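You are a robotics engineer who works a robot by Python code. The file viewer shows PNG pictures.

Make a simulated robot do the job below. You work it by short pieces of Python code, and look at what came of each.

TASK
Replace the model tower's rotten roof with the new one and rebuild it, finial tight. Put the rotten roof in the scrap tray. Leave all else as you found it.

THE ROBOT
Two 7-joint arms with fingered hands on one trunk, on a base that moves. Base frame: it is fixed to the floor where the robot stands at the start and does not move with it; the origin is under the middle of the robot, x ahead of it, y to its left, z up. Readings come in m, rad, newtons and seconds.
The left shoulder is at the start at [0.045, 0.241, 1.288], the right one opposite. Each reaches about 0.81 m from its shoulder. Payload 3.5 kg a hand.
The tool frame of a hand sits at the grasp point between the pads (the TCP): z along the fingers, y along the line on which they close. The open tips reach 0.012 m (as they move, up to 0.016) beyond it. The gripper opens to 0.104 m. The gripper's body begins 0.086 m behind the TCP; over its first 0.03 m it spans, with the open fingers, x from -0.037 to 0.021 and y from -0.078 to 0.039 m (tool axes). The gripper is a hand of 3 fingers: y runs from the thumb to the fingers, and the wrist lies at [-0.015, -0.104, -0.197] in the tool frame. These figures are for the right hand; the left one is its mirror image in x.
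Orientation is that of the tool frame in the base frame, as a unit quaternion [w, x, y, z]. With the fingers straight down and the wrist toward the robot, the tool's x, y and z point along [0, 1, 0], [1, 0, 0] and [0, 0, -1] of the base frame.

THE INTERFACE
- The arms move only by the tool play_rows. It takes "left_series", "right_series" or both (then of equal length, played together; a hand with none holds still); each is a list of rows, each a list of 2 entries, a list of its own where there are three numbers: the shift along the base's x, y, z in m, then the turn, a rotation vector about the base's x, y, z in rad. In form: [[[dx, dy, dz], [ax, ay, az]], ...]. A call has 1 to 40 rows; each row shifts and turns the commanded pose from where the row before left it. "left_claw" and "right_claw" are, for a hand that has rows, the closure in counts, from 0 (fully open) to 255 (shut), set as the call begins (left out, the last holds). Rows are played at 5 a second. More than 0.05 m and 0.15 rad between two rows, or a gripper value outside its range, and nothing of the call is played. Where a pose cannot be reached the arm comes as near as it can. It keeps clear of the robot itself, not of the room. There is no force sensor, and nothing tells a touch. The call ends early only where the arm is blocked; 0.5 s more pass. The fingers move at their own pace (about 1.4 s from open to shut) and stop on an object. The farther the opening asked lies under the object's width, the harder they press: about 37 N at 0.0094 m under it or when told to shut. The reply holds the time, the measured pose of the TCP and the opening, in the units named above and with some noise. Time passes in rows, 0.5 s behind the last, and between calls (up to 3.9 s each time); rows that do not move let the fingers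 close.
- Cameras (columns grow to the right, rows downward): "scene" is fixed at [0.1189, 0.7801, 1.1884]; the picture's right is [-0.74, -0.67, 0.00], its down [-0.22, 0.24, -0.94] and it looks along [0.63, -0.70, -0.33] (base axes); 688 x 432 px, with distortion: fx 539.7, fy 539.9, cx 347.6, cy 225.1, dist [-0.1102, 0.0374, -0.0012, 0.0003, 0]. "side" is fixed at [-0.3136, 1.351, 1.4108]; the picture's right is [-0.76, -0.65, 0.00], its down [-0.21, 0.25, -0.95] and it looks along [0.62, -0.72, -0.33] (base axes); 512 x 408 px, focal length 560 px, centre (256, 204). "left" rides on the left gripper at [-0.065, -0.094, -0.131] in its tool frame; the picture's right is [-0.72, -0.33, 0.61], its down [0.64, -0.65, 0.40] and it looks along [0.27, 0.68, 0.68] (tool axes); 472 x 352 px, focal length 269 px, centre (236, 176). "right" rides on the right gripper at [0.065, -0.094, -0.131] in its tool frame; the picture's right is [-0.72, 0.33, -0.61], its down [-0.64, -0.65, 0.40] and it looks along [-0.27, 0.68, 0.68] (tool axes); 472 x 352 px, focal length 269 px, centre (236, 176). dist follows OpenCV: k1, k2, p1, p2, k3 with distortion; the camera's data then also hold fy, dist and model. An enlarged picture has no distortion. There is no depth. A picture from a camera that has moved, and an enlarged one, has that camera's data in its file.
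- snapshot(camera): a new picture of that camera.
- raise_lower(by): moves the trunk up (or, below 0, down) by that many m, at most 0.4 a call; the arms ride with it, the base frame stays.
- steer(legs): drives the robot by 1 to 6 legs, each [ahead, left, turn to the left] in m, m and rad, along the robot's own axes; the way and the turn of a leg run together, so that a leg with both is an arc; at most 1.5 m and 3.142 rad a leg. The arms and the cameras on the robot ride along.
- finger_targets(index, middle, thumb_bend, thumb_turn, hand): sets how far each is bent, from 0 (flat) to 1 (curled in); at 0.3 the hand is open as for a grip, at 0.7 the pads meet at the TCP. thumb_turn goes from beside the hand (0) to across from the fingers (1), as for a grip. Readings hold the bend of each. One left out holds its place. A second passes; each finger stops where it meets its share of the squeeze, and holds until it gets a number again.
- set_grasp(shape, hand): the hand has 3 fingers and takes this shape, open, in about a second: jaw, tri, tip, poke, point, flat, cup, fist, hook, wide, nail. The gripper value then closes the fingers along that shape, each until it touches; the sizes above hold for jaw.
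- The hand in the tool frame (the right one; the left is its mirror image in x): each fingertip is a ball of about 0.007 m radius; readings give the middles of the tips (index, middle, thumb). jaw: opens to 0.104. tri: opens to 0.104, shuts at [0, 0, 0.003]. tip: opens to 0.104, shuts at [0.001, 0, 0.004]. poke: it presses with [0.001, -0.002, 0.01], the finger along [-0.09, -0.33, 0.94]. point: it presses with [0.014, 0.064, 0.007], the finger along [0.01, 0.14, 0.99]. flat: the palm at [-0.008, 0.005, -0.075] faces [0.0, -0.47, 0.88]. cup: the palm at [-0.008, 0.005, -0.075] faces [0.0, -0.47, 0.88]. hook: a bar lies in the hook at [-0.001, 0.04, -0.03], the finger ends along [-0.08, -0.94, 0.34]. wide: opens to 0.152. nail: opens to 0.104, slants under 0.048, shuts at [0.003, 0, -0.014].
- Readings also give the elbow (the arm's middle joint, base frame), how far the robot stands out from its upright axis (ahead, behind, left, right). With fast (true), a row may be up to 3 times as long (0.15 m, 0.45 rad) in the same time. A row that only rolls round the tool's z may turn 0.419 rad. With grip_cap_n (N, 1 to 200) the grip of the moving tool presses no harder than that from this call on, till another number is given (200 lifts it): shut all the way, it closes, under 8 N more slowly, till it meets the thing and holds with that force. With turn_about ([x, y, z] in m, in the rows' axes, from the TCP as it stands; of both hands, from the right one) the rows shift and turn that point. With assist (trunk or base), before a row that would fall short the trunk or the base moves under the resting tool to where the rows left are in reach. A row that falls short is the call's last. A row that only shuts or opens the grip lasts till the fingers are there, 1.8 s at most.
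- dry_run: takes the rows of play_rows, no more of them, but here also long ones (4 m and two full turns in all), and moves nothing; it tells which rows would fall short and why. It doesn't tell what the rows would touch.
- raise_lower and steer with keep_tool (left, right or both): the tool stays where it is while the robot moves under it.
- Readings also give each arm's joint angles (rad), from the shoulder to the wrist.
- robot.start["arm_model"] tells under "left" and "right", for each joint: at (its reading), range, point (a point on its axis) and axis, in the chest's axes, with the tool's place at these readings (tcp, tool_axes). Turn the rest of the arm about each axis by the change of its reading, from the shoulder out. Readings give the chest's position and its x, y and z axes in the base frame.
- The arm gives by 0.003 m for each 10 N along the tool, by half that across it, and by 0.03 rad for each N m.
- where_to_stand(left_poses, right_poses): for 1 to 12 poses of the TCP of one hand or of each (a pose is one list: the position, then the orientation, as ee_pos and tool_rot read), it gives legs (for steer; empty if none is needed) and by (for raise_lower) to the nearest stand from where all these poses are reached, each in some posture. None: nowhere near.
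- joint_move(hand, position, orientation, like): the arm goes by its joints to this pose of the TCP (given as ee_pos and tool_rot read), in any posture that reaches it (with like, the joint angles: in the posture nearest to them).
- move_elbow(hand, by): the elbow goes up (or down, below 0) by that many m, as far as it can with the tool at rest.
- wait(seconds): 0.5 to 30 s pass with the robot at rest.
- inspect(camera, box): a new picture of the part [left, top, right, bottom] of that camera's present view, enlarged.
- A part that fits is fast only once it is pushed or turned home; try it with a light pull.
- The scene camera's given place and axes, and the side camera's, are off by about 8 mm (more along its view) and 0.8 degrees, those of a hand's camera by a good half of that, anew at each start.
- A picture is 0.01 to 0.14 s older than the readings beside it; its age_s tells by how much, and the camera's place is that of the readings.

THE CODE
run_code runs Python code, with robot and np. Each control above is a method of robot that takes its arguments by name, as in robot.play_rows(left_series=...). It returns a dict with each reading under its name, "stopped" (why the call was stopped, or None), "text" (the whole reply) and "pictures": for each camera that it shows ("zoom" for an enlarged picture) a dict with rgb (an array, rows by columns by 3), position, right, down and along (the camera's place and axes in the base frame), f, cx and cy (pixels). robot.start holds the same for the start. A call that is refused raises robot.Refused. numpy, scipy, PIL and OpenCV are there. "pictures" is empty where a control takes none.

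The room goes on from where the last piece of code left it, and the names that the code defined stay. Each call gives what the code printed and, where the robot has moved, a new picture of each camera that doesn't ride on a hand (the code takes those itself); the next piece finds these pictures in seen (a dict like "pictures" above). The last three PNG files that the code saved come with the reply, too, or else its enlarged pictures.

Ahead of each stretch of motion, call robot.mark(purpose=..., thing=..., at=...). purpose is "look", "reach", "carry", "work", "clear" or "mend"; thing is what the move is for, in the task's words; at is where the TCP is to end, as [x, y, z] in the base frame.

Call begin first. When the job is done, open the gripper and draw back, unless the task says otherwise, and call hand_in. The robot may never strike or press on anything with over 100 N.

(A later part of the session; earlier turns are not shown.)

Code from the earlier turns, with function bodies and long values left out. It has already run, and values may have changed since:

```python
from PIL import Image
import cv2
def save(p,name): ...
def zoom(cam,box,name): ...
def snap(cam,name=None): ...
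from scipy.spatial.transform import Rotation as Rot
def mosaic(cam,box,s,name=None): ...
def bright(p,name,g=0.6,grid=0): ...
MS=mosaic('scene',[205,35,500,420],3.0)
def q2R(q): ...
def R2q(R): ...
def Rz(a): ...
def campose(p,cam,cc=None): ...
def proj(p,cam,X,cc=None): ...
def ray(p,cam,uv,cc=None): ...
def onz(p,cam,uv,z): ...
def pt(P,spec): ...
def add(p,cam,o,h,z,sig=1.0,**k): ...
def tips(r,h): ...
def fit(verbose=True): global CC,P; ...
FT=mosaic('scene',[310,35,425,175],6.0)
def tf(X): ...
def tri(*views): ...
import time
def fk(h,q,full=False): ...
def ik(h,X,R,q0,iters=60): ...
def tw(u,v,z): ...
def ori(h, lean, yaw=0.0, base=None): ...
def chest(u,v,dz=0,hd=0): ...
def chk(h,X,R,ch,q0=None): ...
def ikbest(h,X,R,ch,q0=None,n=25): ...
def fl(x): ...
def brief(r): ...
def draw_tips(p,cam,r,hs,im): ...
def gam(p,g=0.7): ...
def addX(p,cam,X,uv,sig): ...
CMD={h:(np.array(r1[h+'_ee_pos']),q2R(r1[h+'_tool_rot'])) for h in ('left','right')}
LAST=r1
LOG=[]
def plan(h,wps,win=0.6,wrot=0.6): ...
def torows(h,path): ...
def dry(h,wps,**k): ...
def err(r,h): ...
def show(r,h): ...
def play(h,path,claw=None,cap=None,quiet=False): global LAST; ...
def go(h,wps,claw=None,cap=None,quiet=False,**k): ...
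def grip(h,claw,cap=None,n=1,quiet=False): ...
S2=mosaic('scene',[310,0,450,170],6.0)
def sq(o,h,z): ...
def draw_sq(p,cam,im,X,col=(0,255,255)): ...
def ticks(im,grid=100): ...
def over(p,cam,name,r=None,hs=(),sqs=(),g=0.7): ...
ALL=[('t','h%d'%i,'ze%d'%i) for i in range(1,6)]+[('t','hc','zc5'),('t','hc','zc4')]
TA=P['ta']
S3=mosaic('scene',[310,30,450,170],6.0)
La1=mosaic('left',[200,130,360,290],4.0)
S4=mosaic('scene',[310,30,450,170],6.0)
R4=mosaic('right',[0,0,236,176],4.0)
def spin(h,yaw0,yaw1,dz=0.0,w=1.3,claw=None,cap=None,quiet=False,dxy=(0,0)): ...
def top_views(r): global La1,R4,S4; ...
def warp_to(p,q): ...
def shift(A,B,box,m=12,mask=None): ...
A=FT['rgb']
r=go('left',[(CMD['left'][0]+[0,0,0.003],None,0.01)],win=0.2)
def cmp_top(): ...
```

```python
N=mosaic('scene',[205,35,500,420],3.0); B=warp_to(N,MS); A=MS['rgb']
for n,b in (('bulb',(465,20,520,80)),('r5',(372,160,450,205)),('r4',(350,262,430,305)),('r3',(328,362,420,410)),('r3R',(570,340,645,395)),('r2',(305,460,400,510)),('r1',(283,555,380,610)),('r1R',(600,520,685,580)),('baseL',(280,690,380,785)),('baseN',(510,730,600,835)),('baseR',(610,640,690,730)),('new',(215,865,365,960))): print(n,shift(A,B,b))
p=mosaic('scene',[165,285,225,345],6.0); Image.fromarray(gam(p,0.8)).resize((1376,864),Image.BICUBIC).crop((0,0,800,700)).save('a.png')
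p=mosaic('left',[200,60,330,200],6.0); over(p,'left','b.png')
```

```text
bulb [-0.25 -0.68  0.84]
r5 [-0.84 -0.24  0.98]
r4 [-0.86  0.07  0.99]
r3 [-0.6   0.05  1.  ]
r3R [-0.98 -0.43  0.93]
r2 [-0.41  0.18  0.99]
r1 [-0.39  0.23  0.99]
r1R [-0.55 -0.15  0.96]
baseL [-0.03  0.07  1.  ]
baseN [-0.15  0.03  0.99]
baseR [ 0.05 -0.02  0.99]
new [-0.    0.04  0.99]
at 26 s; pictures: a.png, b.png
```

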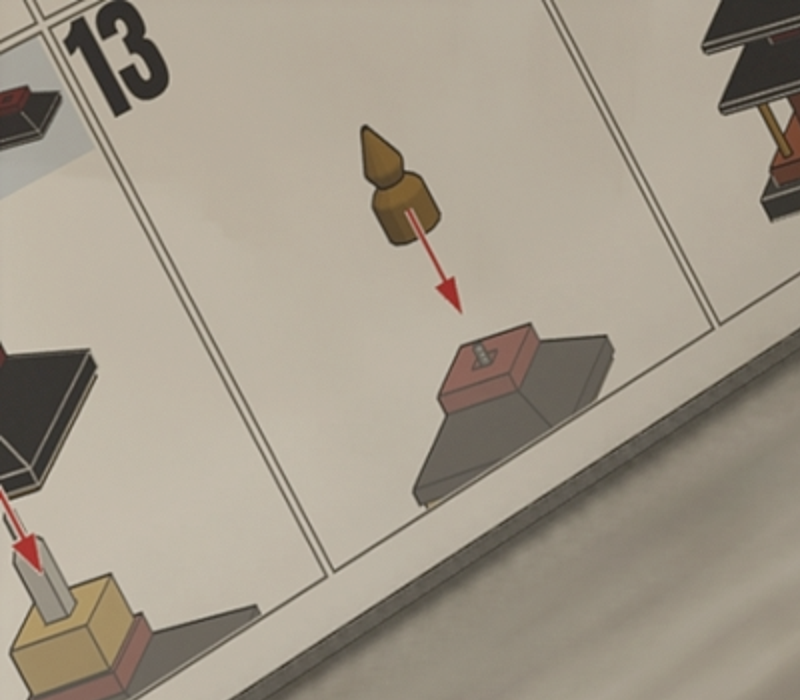

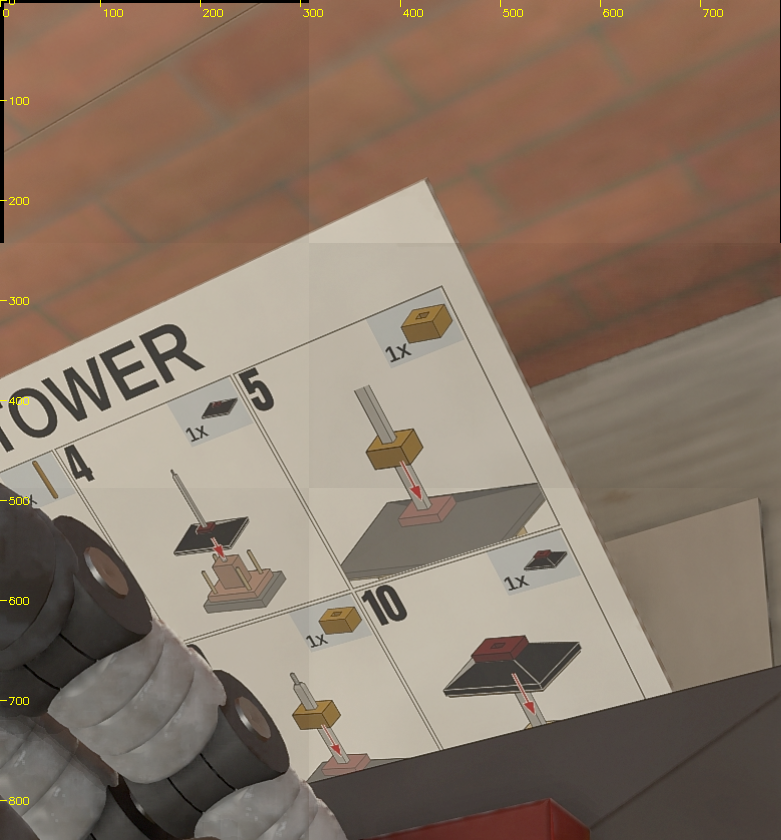

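```python
def spinpath(h,yaw0,yaw1,X1,w=1.5):
    X=CMD[h][0]; n=int(np.ceil(abs(yaw1-yaw0)/60))
    return plan(h,[(X+(X1-X)*(i+1)/n,ori(h,0,yaw0+(yaw1-yaw0)*(i+1)/n),0.1,w) for i in range(n)],win=0.4)
print(robot.dry_run(left_series=torows('left',spinpath('left',30,-135,tw(0.0004,0.0014,1.1432))))['text'])
print(robot.dry_run(left_series=torows('left',spinpath('left',30,45,CMD['left'][0])))['text'])
TURN=160
robot.mark(purpose='work',thing='finial (unscrew)',at=fl(tw(0,0,1.144)))
r=play('left',[CMD['left']]+spinpath('left',30,-135,tw(0.0004,0.0016,1.1432)),claw=140)
r=play('left',[CMD['left']]*2+spinpath('left',-135,40,tw(0.0004,0.0008,1.1462),w=1.3),claw=255); TURN+=175
top_views(r); cmp_top()
```

```text
every row is in reach
left fingertips at the last pose, as now bent (base frame): [[0.724, 0.001, 1.139], [0.74, -0.006, 1.14], [0.747, 0.03, 1.141]]
every row is in reach
left fingertips at the last pose, as now bent (base frame): [[0.755, 0.024, 1.142], [0.739, 0.03, 1.143], [0.732, -0.006, 1.144]]
t 30.0 left stopped None uvz [-1.0000e-04 -5.0000e-04  1.1427e+00] err mm [-0.5 -2.1 -0.5] mrad [ 0.  4. -0.] w 0.0466 
   tips [[-0.0052, 0.031, 0.0039], [0.0092, 0.029, 0.0036], [-0.0002, -0.0313, 0.0035]] 
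   tips uvz [[-0.0257, -0.0188, 1.1389], [-0.0141, -0.0275, 1.1392], [0.0219, 0.0218, 1.1391]] 
   q [1.653, -0.058, -1.356, 0.812, 2.079, -1.655, -1.408] elbow [-0.12  0.26  1.3 ]
t 34.9 left stopped None uvz [-1.1000e-03  2.0000e-04  1.1424e+00] err mm [-1.5 -0.6 -3.8] mrad [3. 1. 5.] w 0.0183 
   tips [[-0.0081, 0.0185, 0.0033], [0.0117, 0.0169, 0.0045], [-0.0025, -0.0187, 0.0022]] 
   tips uvz [[0.0183, 0.006, 1.1391], [0.0043, 0.0201, 1.138], [-0.0137, -0.0138, 1.1402]] 
   q [1.909, -0.176, -1.698, 1.367, 1.347, -1.847, 2.175] elbow [-0.13  0.22  1.36]
bulb [ 0.24 -3.5   0.85] eave [-0.74 -1.15  0.98] cap [ 1.25 -1.63  0.97]
at 35 s; pictures: scene, side, a.png, c.png, b.png
```

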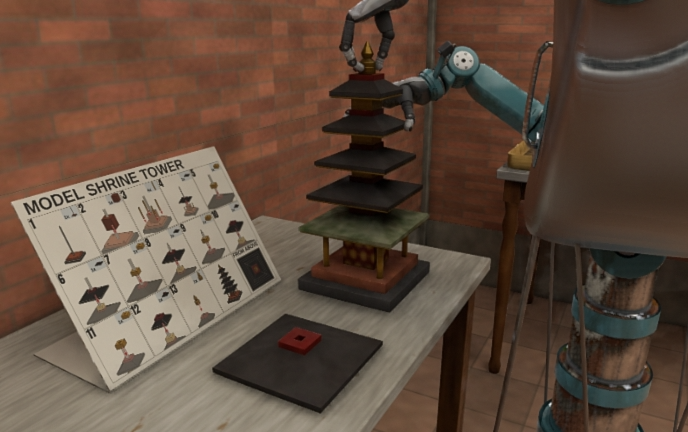

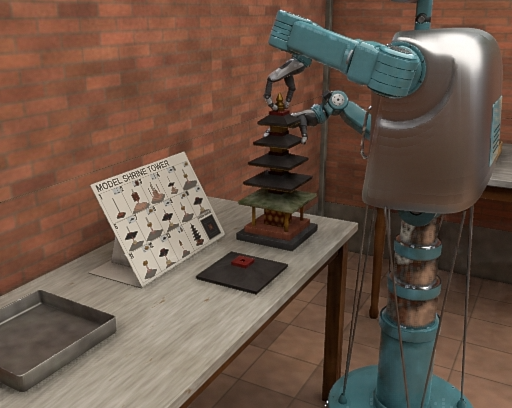

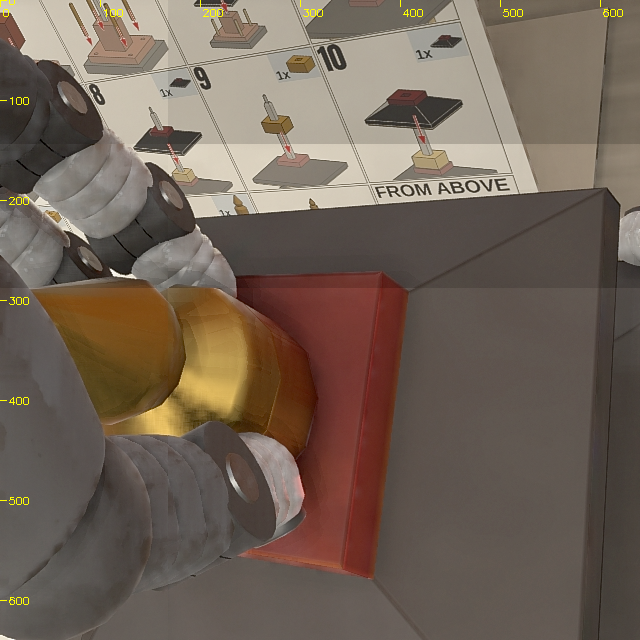

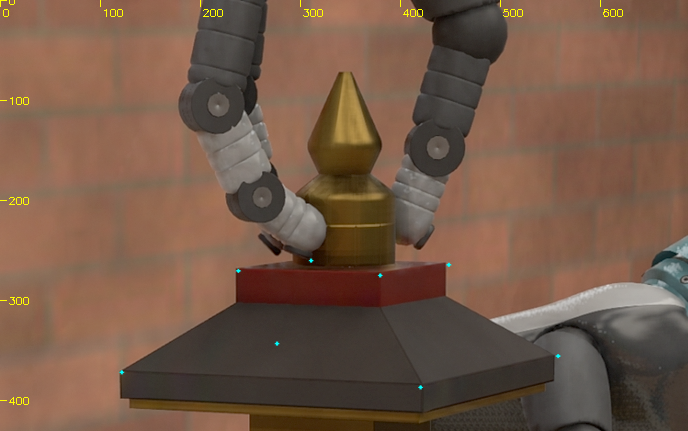

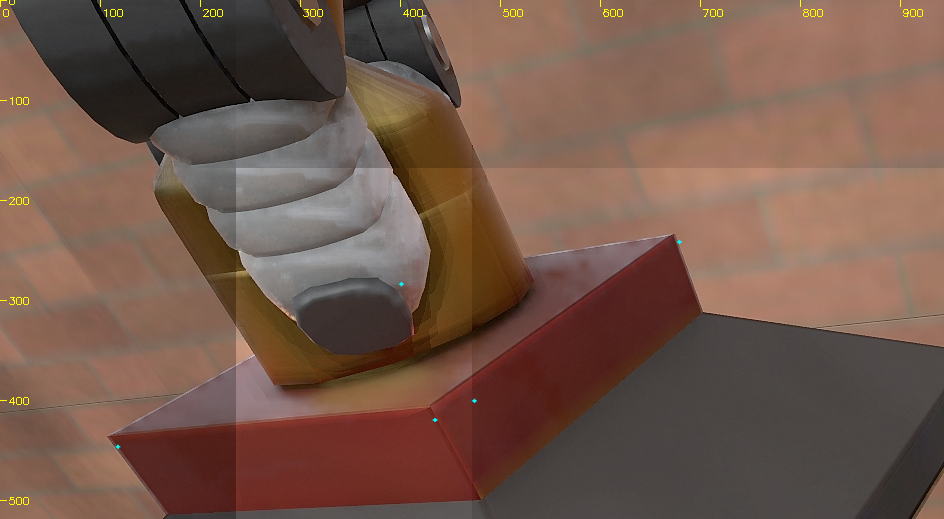

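```python
def rise():
    global S4
    S4=mosaic('scene',[310,25,424,95],6.0); B=warp_to(S4,FT); s=shift(FT['rgb'],B,(305,60,392,160),30); return -s[1]*0.298,s
yaw=40; z0=1.1432; up=1.04
for k in range(3):
    zg=1.1432+up/1000
    play('left',[CMD['left']]+spinpath('left',yaw,-135,tw(0.0006,0.0020,zg),w=1.7),claw=140,quiet=True)
    r=play('left',[CMD['left']]*2+spinpath('left',-135,45,tw(0.0008,0.0008,zg+0.003),w=1.5),claw=255,quiet=True); TURN+=180; yaw=45
    u2,s=rise(); print(TURN,'rise',round(u2,2),s,np.round(err(r,'left')[0]*1000,1),r['stopped'])
    free=u2-up>1.3; up=u2
    if free: break
top_views(r)
```

```text
515 rise 1.62 [-0.04 -5.43  0.85] [-2.1 -1.8 -0.3] None
695 rise 2.19 [ 0.34 -7.34  0.85] [-0.6 -0.6  0.2] None
875 rise 2.88 [-1.19 -9.65  0.81] [-4.7  0.3 -0.1] None
at 61 s; pictures: scene, side, a.png, c.png, b.png
```

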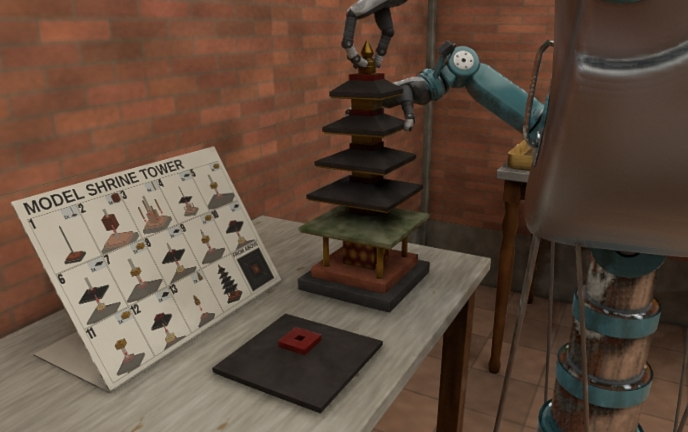

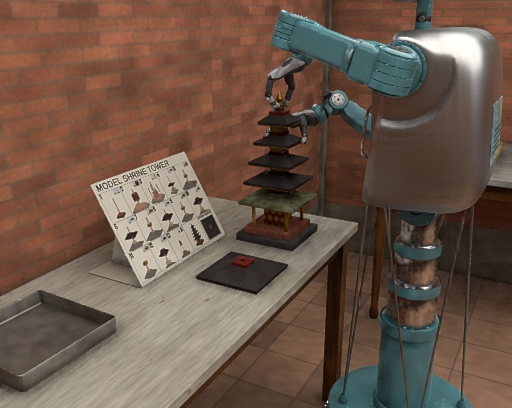

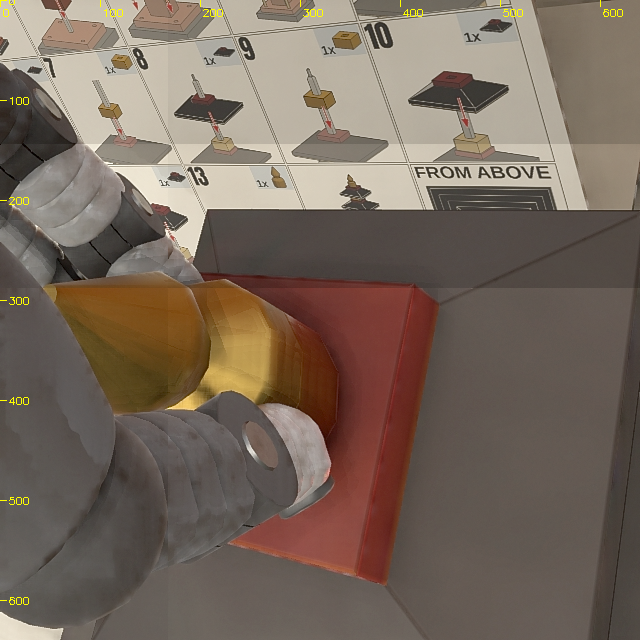

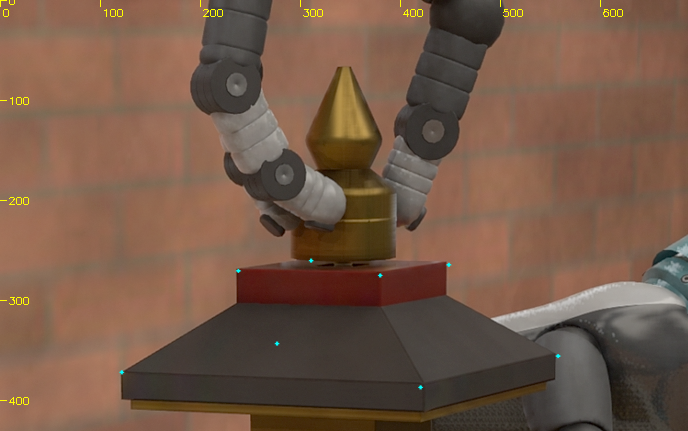

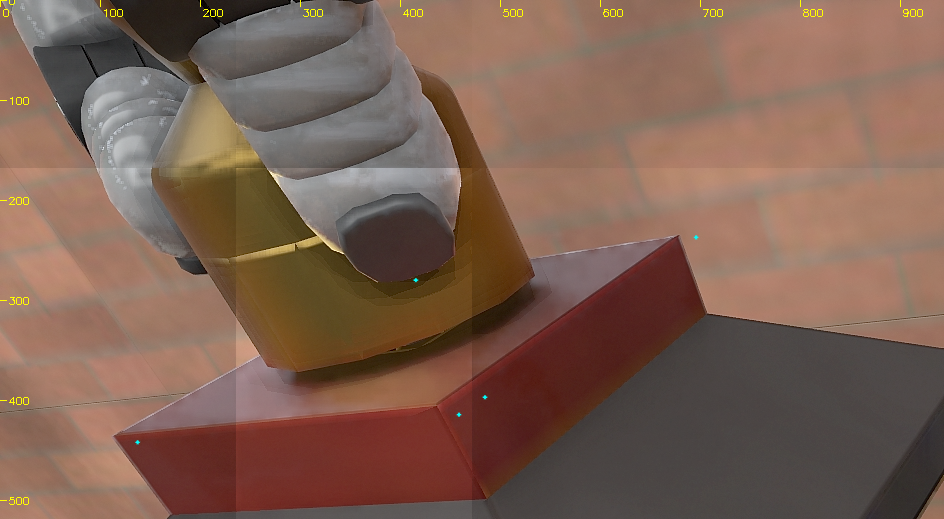

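```python
for h,c,rr in LOG[-8:]:
    X,R=c; print(rr['time'],np.round(tf(X),4),np.round((np.array(rr['left_ee_pos'])-X)@Rz(TA)*1000,1),np.round(Rot.from_matrix(q2R(rr['left_tool_rot'])@R.T).as_rotvec()@Rz(TA)*1000),rr['left_grip_width'],rr['left_fingertips'],rr['left_bend'],rr['chest position'])
show(LAST,'right')
```

```text
30.0 [4.0000e-04 1.6000e-03 1.1432e+00] [-0.5 -2.1 -0.5] [ 0.  4. -0.] 0.0466 [[-0.0052, 0.031, 0.0039], [0.0092, 0.029, 0.0036], [-0.0002, -0.0313, 0.0035]] [0.52, 0.52, 0.51, 1.0] [0.3004, -0.0217, 1.2899]
34.9 [4.0000e-04 8.0000e-04 1.1462e+00] [-1.5 -0.6 -3.8] [3. 1. 5.] 0.0183 [[-0.0081, 0.0185, 0.0033], [0.0117, 0.0169, 0.0045], [-0.0025, -0.0187, 0.0022]] [0.61, 0.63, 0.59, 1.0] [0.3016, -0.0225, 1.2903]
38.9 [6.0000e-04 2.0000e-03 1.1442e+00] [-0.9 -1.   0.7] [-6.  1. -0.] 0.0476 [[-0.0058, 0.0293, 0.0035], [0.0106, 0.031, 0.0033], [0.0003, -0.0325, 0.0036]] [0.52, 0.52, 0.52, 1.0] [0.3011, -0.0233, 1.29]
43.2 [8.0000e-04 8.0000e-04 1.1472e+00] [-2.1 -1.8 -0.3] [-1. -6.  6.] 0.0186 [[-0.007, 0.0178, 0.0037], [0.0112, 0.0166, 0.0028], [0.0008, -0.0201, 0.0033]] [0.62, 0.63, 0.62, 1.0] [0.3025, -0.022, 1.2897]
47.4 [6.0000e-04 2.0000e-03 1.1448e+00] [-1.2 -1.2  0.9] [-3.  4. -2.] 0.0479 [[-0.006, 0.031, 0.0036], [0.012, 0.0303, 0.0027], [0.0006, -0.0319, 0.0016]] [0.52, 0.53, 0.5, 1.0] [0.3015, -0.0229, 1.2901]
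52.1 [8.0000e-04 8.0000e-04 1.1478e+00] [-0.6 -0.6  0.2] [ 4. -2.  2.] 0.021 [[-0.0059, 0.0182, 0.0036], [0.0118, 0.0153, 0.0031], [-0.0015, -0.0194, 0.0017]] [0.62, 0.64, 0.59, 1.0] [0.3004, -0.0215, 1.293]
56.3 [6.0000e-04 2.0000e-03 1.1454e+00] [-1.4 -2.5  2.1] [-7.  4. -2.] 0.0464 [[-0.0062, 0.0302, 0.0041], [0.0108, 0.0308, 0.0036], [-0.0003, -0.0306, 0.0029]] [0.52, 0.52, 0.53, 1.0] [0.301, -0.0219, 1.2904]
60.6 [8.0000e-04 8.0000e-04 1.1484e+00] [-4.7  0.3 -0.1] [ 6. -1. -4.] 0.0196 [[-0.0026, 0.0204, 0.0041], [0.0124, 0.0138, 0.0019], [-0.0083, -0.017, 0.0019]] [0.6, 0.67, 0.6, 0.97] [0.3, -0.0222, 1.2921]
t 60.6 right stopped None uvz [ 1.0000e-04 -3.9000e-02  1.0301e+00] err mm [0.1 1.  1.9] mrad [-4. -4. -2.] w 0.1162 
   tips [[0.0065, 0.0662, -0.0017], [-0.0114, 0.0617, 0.0027], [0.0008, -0.0645, -0.0005]] 
   tips uvz [[0.0662, -0.0368, 1.0366], [0.0618, -0.0436, 1.0195], [-0.0644, -0.0388, 1.0308]] 
   q [0.202, 0.237, -0.068, 2.039, 0.887, -1.206, 0.604] elbow [-0.35 -0.25  1.  ]
at 61 s; pictures: none, as the robot has not moved
```

```python
def st(r,h='left'):
    e,a=err(r,h); return (np.round(e*1000,1).tolist(),np.round(a*1000).tolist(),r[h+'_grip_width'],np.round(np.array(r[h+'_fingertips'])*1000,1).tolist())
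for k in range(2):
    zg=1.1415+up/1000
    r=play('left',[CMD['left']]+spinpath('left',yaw,-135,tw(0.0012,0.0022,zg),w=1.7),claw=145,quiet=True); print(st(r))
    r=play('left',[CMD['left']]*2+spinpath('left',-135,45,tw(0.0012,0.0008,zg+0.003),w=1.5),claw=255,cap=18,quiet=True); TURN+=180; yaw=45
    u2,s=rise(); print(TURN,'rise',round(u2,2),s,st(r))
    free=u2-up>1.1; up=u2
    if free: break
top_views(r)
```

```text
([-0.8, -2.8, -0.1], [-4.0, 0.0, 2.0], 0.0462, [[-6.2, 29.9, 3.8], [11.8, 28.8, 3.0], [0.2, -31.4, 2.4]])
1055 rise 3.24 [ -0.79 -10.88   0.86] ([-0.9, -1.8, 0.3], [-1.0, 3.0, -0.0], 0.0246, [[-5.6, 19.0, 3.9], [10.7, 17.9, 3.7], [-0.7, -20.7, 4.1]])
([-2.7, -1.2, 1.3], [2.0, 4.0, -4.0], 0.0437, [[-5.2, 28.8, 4.8], [10.3, 29.0, 3.6], [-0.2, -30.6, 3.4]])
1235 rise 3.84 [ -0.69 -12.88   0.86] ([-0.5, -2.9, 0.4], [3.0, 1.0, 4.0], 0.0231, [[-6.4, 19.1, 4.5], [11.6, 17.8, 3.7], [-0.7, -19.6, 2.9]])
at 78 s; pictures: scene, side, a.png, c.png, b.png
```

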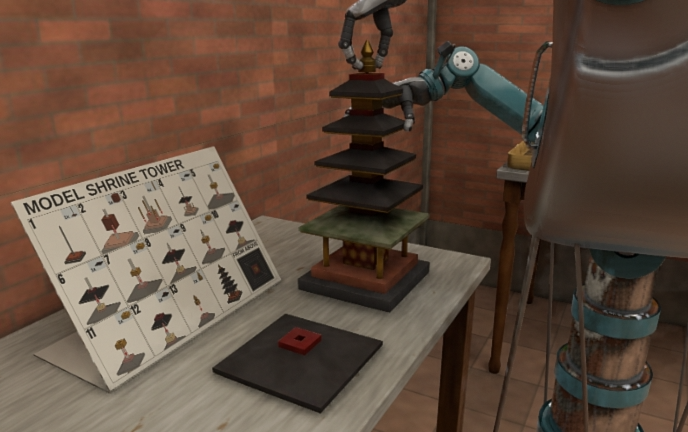

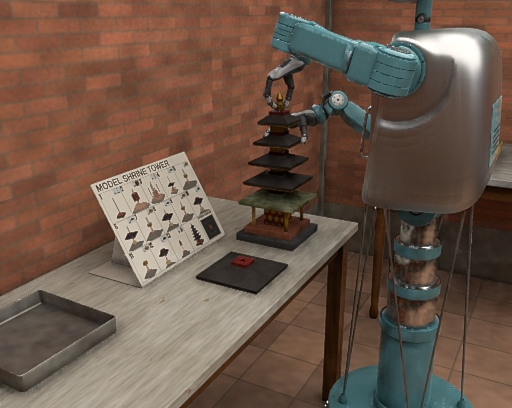

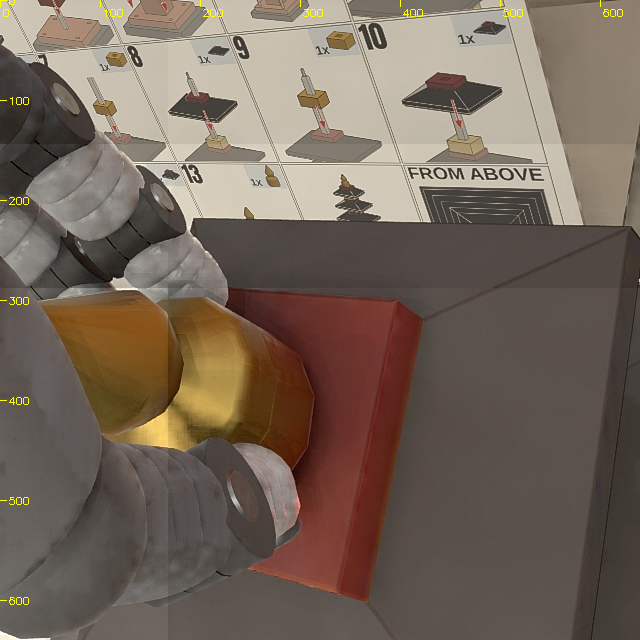

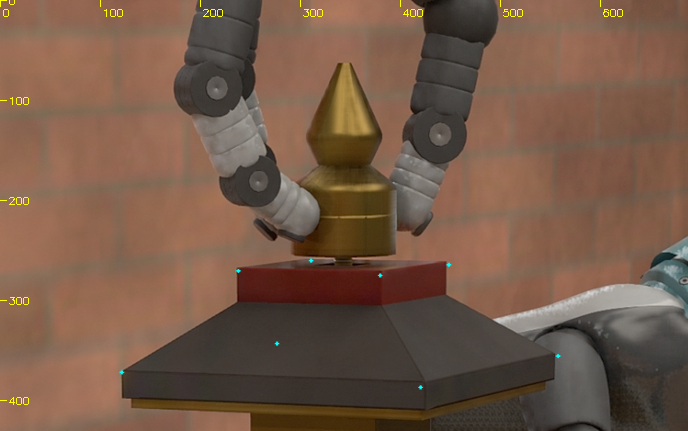

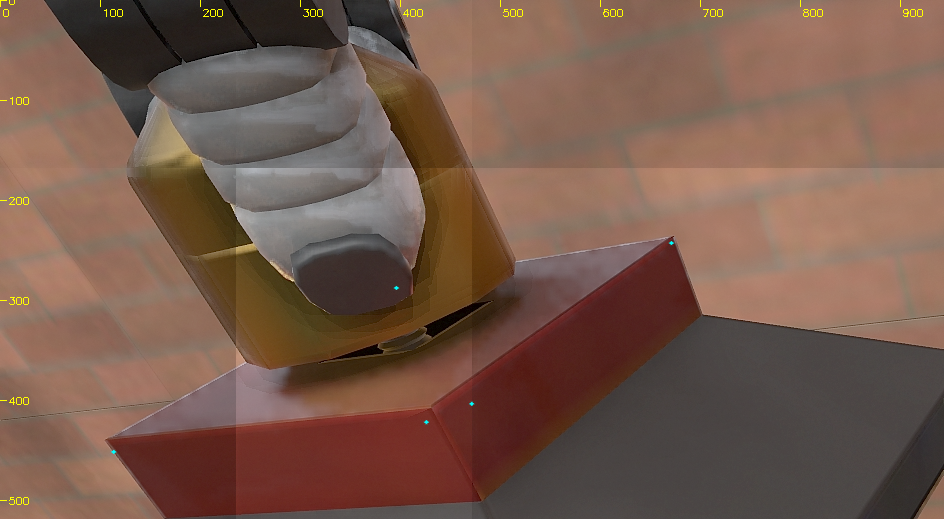

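```python
over(S4,'scene','a.png',LAST,['left'],ALL)
print(np.round(tf(tips(LAST,'left')),4),LAST['chest position'])
p=mosaic('right',[60,55,140,110],6.0); over(p,'right','b.png',g=0.55)
for h,c,rr in LOG[-4:]: print(rr['time'],np.round(tf(c[0]),4),rr['chest position'],rr['left_joint angles'])
```

```text
[[ 0.0187  0.0069  1.1436]
 [ 0.005   0.0187  1.1445]
 [-0.0126 -0.0165  1.1452]] [0.3018, -0.0228, 1.291]
64.8 [0.0012 0.0022 1.1444] [0.3018, -0.0225, 1.2918] [1.651, -0.054, -1.354, 0.815, 2.079, -1.649, -1.407]
69.3 [1.2000e-03 8.0000e-04 1.1474e+00] [0.3002, -0.0216, 1.2898] [1.908, -0.204, -1.686, 1.307, 1.363, -1.888, 2.215]
73.5 [0.0012 0.0022 1.1447] [0.3004, -0.0214, 1.2917] [1.653, -0.061, -1.344, 0.81, 2.072, -1.665, -1.407]
77.7 [1.2000e-03 8.0000e-04 1.1477e+00] [0.3018, -0.0228, 1.291] [1.897, -0.209, -1.677, 1.297, 1.351, -1.901, 2.21]
at 78 s; pictures: a.png, b.png
```

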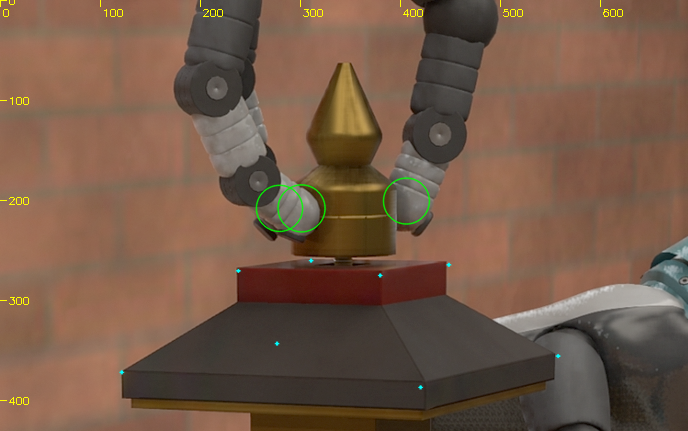

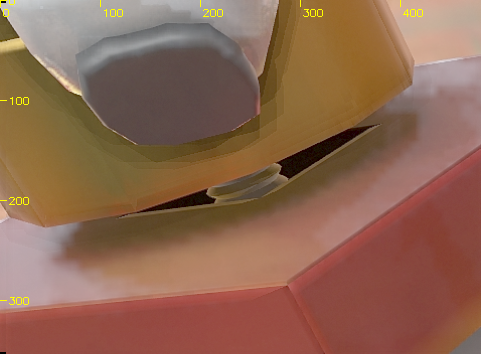

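```python
def unscrew(n):
    global TURN,yaw,up
    for k in range(n):
        zg=1.1415+up/1000
        r=play('left',[CMD['left']]+spinpath('left',yaw,-135,tw(0.0012,0.0022,zg),w=1.8),claw=145,quiet=True)
        r=play('left',[CMD['left']]*2+spinpath('left',-135,45,tw(0.0012,0.0008,zg+0.003),w=1.6),claw=255,cap=18,quiet=True); TURN+=180; yaw=45
        u2,s=rise(); print(TURN,'rise',round(u2,2),s,st(r))
        free=u2-up>1.0 or u2-up<0.25; up=u2
        if free: break
    top_views(r)
unscrew(3)
```

```text
1415 rise 4.4 [ -0.69 -14.75   0.87] ([-0.9, -2.3, -1.4], [-6.0, 1.0, 4.0], 0.023, [[-6.2, 19.9, 4.5], [11.3, 17.8, 4.1], [-0.9, -19.7, 2.8]])
1595 rise 7.66 [  4.17 -25.71   0.83] ([-1.0, -1.3, 1.3], [-3.0, -1.0, 8.0], 0.0226, [[-6.2, 18.5, 3.7], [10.9, 18.8, 3.5], [0.4, -20.0, 2.2]])
at 94 s; pictures: scene, side, a.png, c.png, b.png
```

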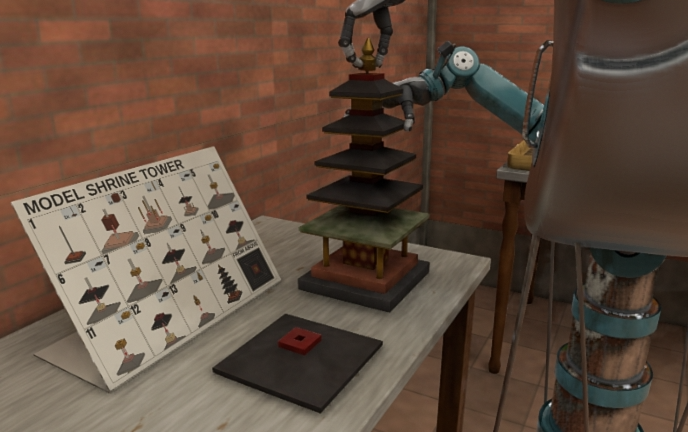

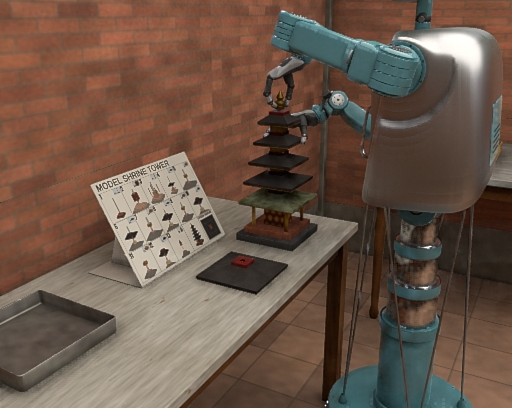

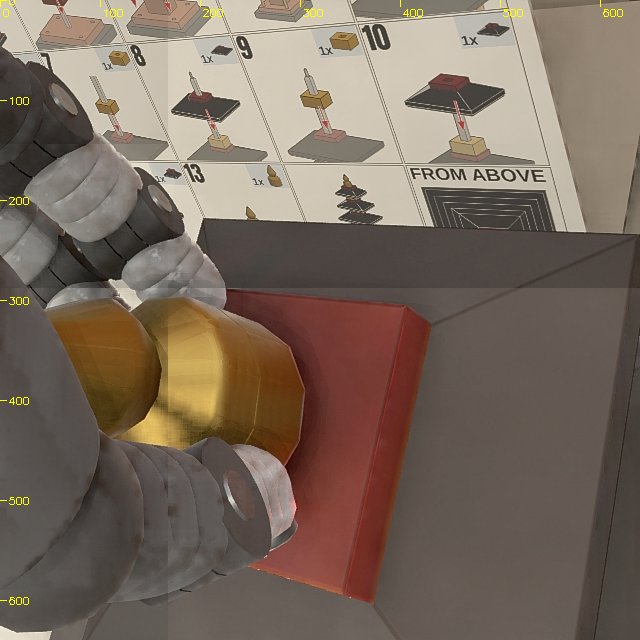

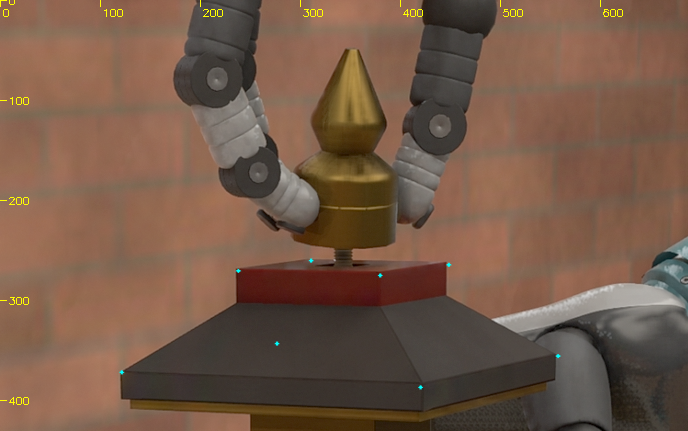

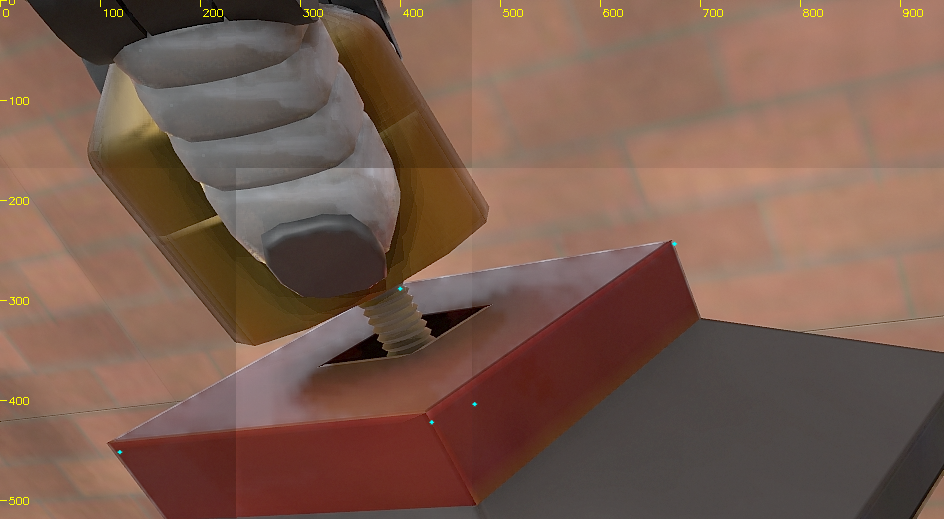

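```python
ZT=0.7212
FIN=(-0.15,0.16)
w=[(CMD['left'][0]+[0,0,0.025],None,0.06),(tw(-0.09,0.14,1.16),ori('left',0,0),0.22,0.7),(tw(*FIN,1.0),ori('left',0,-45),0.22,0.7),(tw(*FIN,0.77),None,0.22),(tw(*FIN,0.742),None,0.06)]
dry('left',w)
robot.mark(purpose='carry',thing='finial',at=fl(tw(*FIN,0.736)))
r=go('left',w)
a=mosaic('scene',[395,235,509,330],6.0); over(a,'scene','a.png',r,['left'],[])
print(proj(a,'scene',[tw(*FIN,ZT),tw(*FIN,ZT+0.0558)]))
b=mosaic('scene',[310,25,424,95],6.0); over(b,'scene','b.png',None,[],ALL); STUD_S=b
c=mosaic('right',[20,10,180,130],6.0); over(c,'right','c.png',None,[],ALL); STUD_R=c
```

```text
left 24 rows, max 0.044 0.139 left hand would fall short: row 12, 13, 14, 15 (row 12: joint 4 at its end (1 is at the shoulder); short by 0.021 m and 0.087 rad; another posture of the arm reaches the last pose; with assist the robot looks for a place from which the rows are in reach)
left fingertips at the last pose, as now bent (base frame): [[0.57, 0.12, 0.739], [0.58, 0.134, 0.739], [0.541, 0.145, 0.74]]
t 96.9 left stopped None uvz [-0.1129  0.1457  1.1056] err mm [ 37.1 -14.3 363.6] mrad [ -2.   6. 510.] w 0.0232 
   tips [[-0.0062, 0.0185, 0.0037], [0.0128, 0.0186, 0.0036], [0.0016, -0.0195, 0.0033]] 
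   tips uvz [[-0.0968, 0.1347, 1.1019], [-0.0915, 0.153, 1.1019], [-0.1312, 0.1526, 1.1024]] 
   q [1.941, 0.651, -1.796, 2.512, 1.026, -1.386, 1.689] elbow [-0.17  0.46  1.36]
[[ 49.93088269 595.18194364]
 [ 55.54259115 417.69081653]]
at 97 s; pictures: scene, side, a.png, b.png, c.png
```

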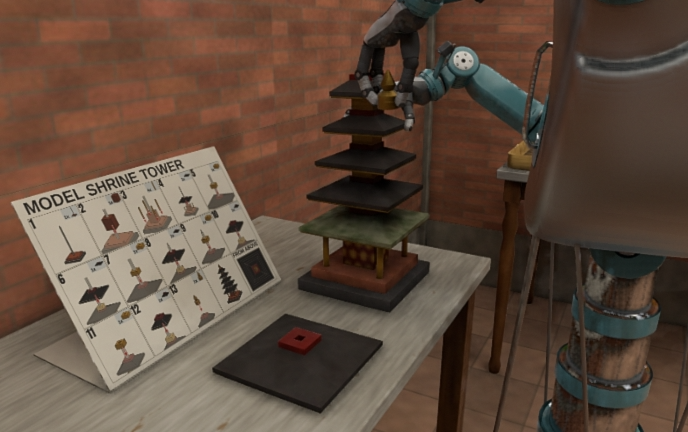

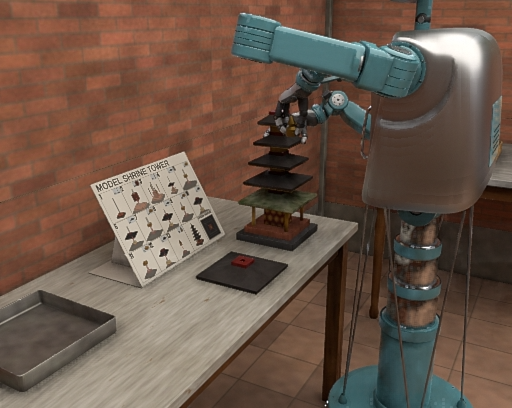

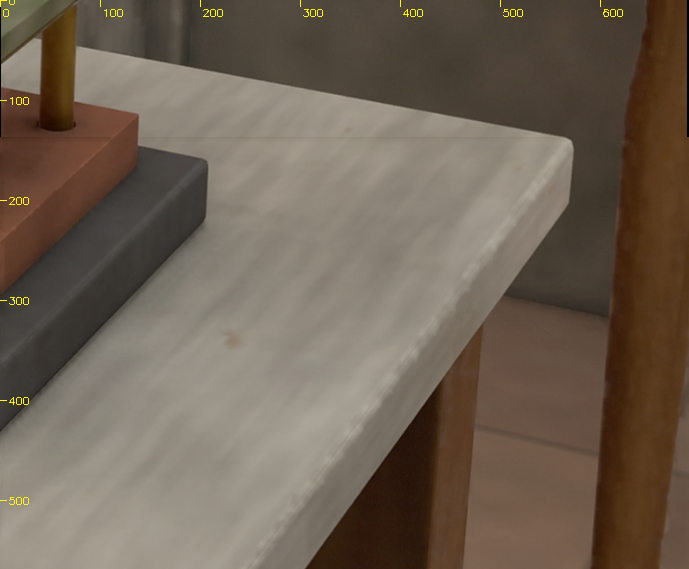

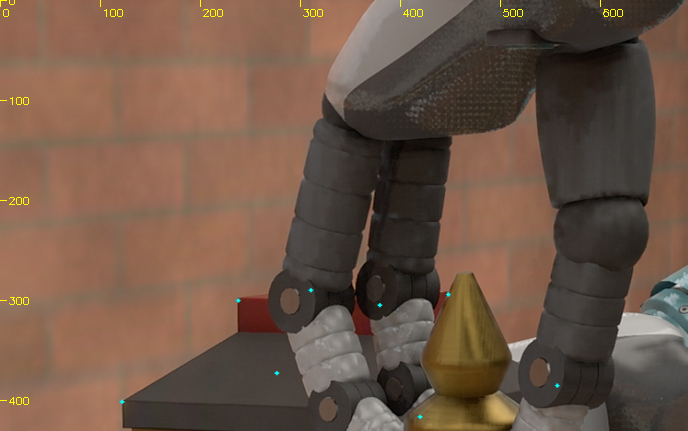

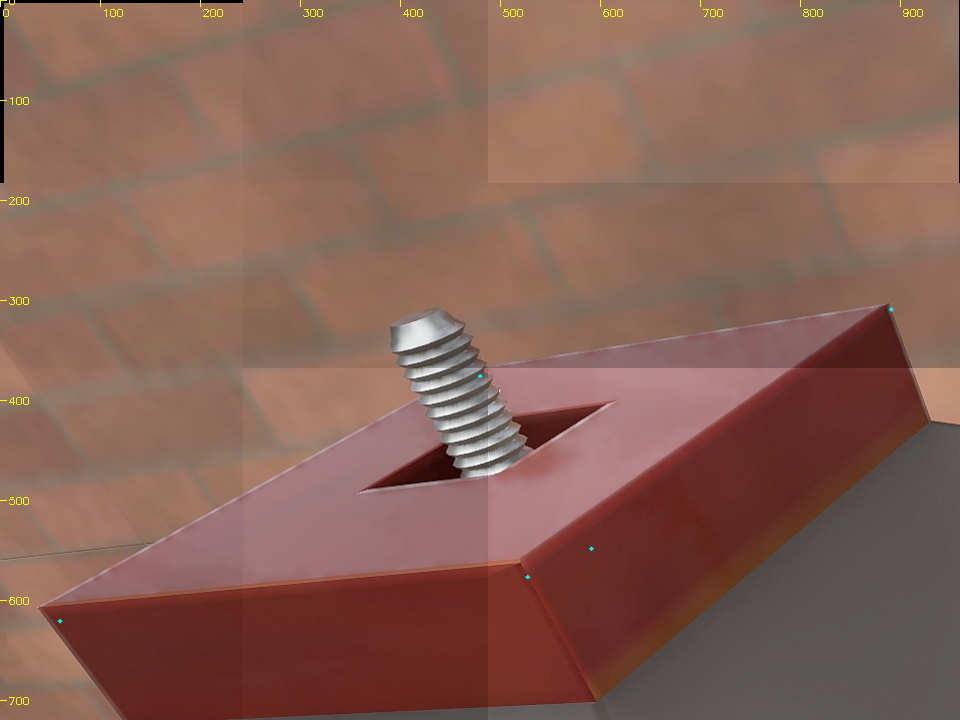

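```python
print(LAST['text'])
print(robot.dry_run(left_series=[[[0,0,0],[0,0,0]]])['text']); print(np.round(tips(LAST,'left'),4))
CMD['left']=(tw(0.0012,0.0008,1.1489),ori('left',0,45))
pp=plan('left',w)
for i in (9,10,11,12): print(i+1,np.round(tf(pp[i][0]),4),np.degrees(Rot.from_matrix(pp[i][1]@ori('left',0,0).T).as_rotvec()).round(2))
print(np.degrees(Rot.from_matrix(q2R(LAST['left_tool_rot'])@ori('left',0,0).T).as_rotvec()).round(2))
```

```text
time: 96.9
left_ee_pos: [0.5988, 0.129, 1.1056]
left_tool_rot: [0.0, 0.728, 0.686, -0.003]
left_grip_width: 0.0232
left_shape: jaw
left_bend: [0.62, 0.61, 0.62, 1.0]
left_fingertips: [[-0.0062, 0.0185, 0.0037], [0.0128, 0.0186, 0.0036], [0.0016, -0.0195, 0.0033]]
left_joint angles: [1.941, 0.651, -1.796, 2.512, 1.026, -1.386, 1.689]
left_elbow: [0.4767, 0.4281, 1.3606]
left hand out of reach, approached as far as the arm can: row 12 (row 12: joint 4 at its end (1 is at the shoulder); short by 0.025 m and 0.105 rad)
right_ee_pos: [0.7494, -0.0274, 1.0303]
right_tool_rot: [-0.359, 0.556, 0.691, 0.292]
right_grip_width: 0.116
right_shape: wide
right_bend: [0.27, 0.29, 0.16, 0.97]
right_fingertips: [[0.0064, 0.065, -0.0007], [-0.0108, 0.0616, 0.0016], [0.0015, -0.0652, -0.0017]]
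right_joint angles: [0.202, 0.236, -0.065, 2.042, 0.892, -1.206, 0.607]
right_elbow: [0.4512, -0.306, 1.0043]
left joints allow a turn about the tool's z of: [4.363, -1.396]
trunk travel left (down, up): [-0.384, 0.37]
robot x, y, heading: [0.2749, -0.0285, 0.208]
stands out: [0.541, 0.24, 0.466, 0.367]
chest position: [0.3008, -0.0229, 1.2906]
chest axes: [[0.9757, 0.2076, -0.0696], [-0.2081, 0.9781, 0.0001], [0.0681, 0.0144, 0.9976]]
every row is in reach
left fingertips at the last pose, as now bent (base frame): [[0.618, 0.122, 1.102], [0.62, 0.14, 1.102], [0.58, 0.132, 1.103]]
[[0.6169 0.1217 1.1019]
 [0.6181 0.1407 1.1019]
 [0.5794 0.1317 1.1024]]
10 [-0.0979  0.1422  1.138 ] [ 0.    0.   -6.03]
11 [-0.1087  0.1462  1.1102] [  0.   0. -14.]
12 [-0.1193  0.1498  1.0819] [  0.     0.   -21.97]
13 [-0.1299  0.1533  1.0536] [  0.     0.   -29.94]
[ -0.27   0.22 -15.77]
at 97 s; pictures: scene, side
```

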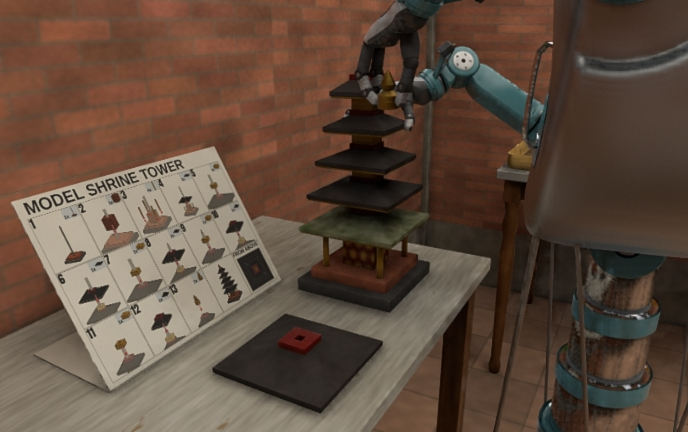

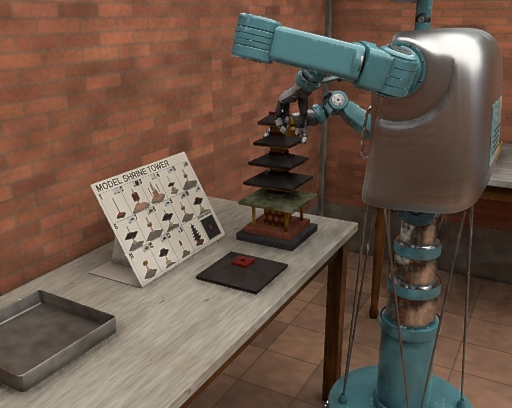

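```python
import re,ast
def qtips(h,rows):
    t=robot.dry_run(**{h+'_series':rows})['text']; return np.array(ast.literal_eval(t.split('(base frame): ')[1].split('\n')[0]))
def qcmd(h,n=4):
    out=[]
    for k in range(n):
        d=np.full(3,(k+0.5)/n*0.001)
        for j,rv in enumerate(([0,0,0],[np.pi,0,0],[0,np.pi,0],[0,0,np.pi])):
            out.append(qtips(h,[[fl(d),fl(np.array(rv)/2)],[[0,0,0],fl(np.array(rv)/2)]]).mean(0)-d)
    return np.mean(out,0)
t0=time.time(); xl=qcmd('left'); xr=qcmd('right'); print(time.time()-t0)
print('left',np.round(tf(xl),4),'right',np.round(tf(xr),4),'right CMD',np.round(tf(CMD['right'][0]),4), 'meas',np.round(tf(LAST['right_ee_pos']),4))
```

```text
10.204654932022095
left [-0.1113  0.1458  1.1058] right [-3.0000e-04 -3.9000e-02  1.0294e+00] right CMD [-0.     -0.04    1.0282] meas [ 7.0000e-04 -3.9300e-02  1.0303e+00]
at 97 s; pictures: scene, side
```

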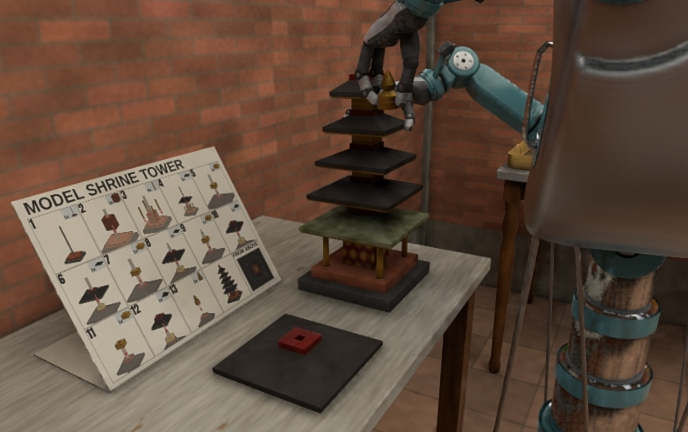

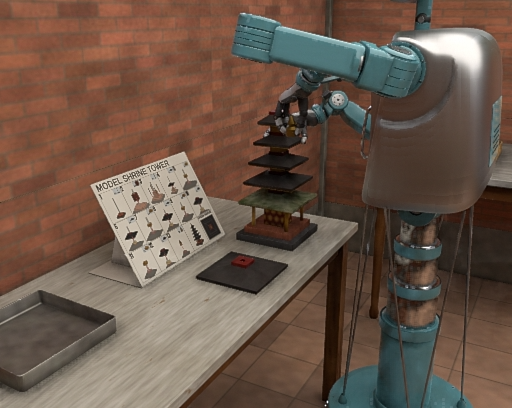

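```python
CMD['left']=(xl,ori('left',0,-15.7))
CMD['right']=(xr,Rot.from_rotvec(Rz(TA)@np.array([-0.004,-0.003,0])).as_matrix()@CMD['right'][1])
def play(h,path,claw=None,cap=None,quiet=False,check=True):
    global LAST
    for i in range(0,len(path),40):
        part=path[i:i+40]; kw={h+'_series':torows(h,part)}
        if check:
            t=robot.dry_run(**kw)['text']
            if not t.startswith('every row'): raise RuntimeError('dry run: '+t)
        if claw is not None and i==0: kw[h+'_claw']=int(claw)
        if cap is not None and i==0: kw['grip_cap_n']=cap
        r=robot.play_rows(**kw); LAST=r; CMD[h]=part[-1]; LOG.append((h,CMD[h],r))
        if r['stopped'] or 'out of reach' in r['text'] or 'blocked' in r['text']:
            print(r['text']); show(r,h); raise RuntimeError('stopped: '+str(r['stopped']))
    if not quiet: show(r,h)
    return r
w=[(tw(-0.085,0.16,1.05),ori('left',0,-18),0.15),(tw(-0.11,0.165,0.93),ori('left',0,-32),0.22),(tw(*FIN,0.80),ori('left',0,-45),0.22),(tw(*FIN,0.76),None,0.15),(tw(*FIN,0.742),None,0.05)]
robot.mark(purpose='carry',thing='finial',at=fl(tw(*FIN,0.736)))
r=go('left',w)
a=mosaic('scene',[350,255,464,355],6.0); over(a,'scene','a.png',r,['left'],[])
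print(proj(a,'scene',[tw(*FIN,ZT),tw(*FIN,ZT+0.0558)]))
b=mosaic('scene',[310,45,424,115],6.0); over(b,'scene','b.png',None,[],ALL); STUD_S=b
```

```text
t 100.4 left stopped None uvz [-0.1486  0.1602  0.7424] err mm [1.4 0.2 0.4] mrad [6. 2. 2.] w 0.0228 
   tips [[-0.0062, 0.0185, 0.0037], [0.0128, 0.0186, 0.0036], [0.0007, -0.0195, 0.0026]] 
   tips uvz [[-0.1399, 0.1428, 0.7386], [-0.1264, 0.1562, 0.7387], [-0.1619, 0.1745, 0.7399]] 
   q [1.016, 0.616, -2.136, 1.798, -0.159, -0.674, 1.48] elbow [-0.21  0.45  1.12]
[[318.96988182 477.26197342]
 [324.58493341 299.66510738]]
at 100 s; pictures: scene, side, a.png, b.png
```

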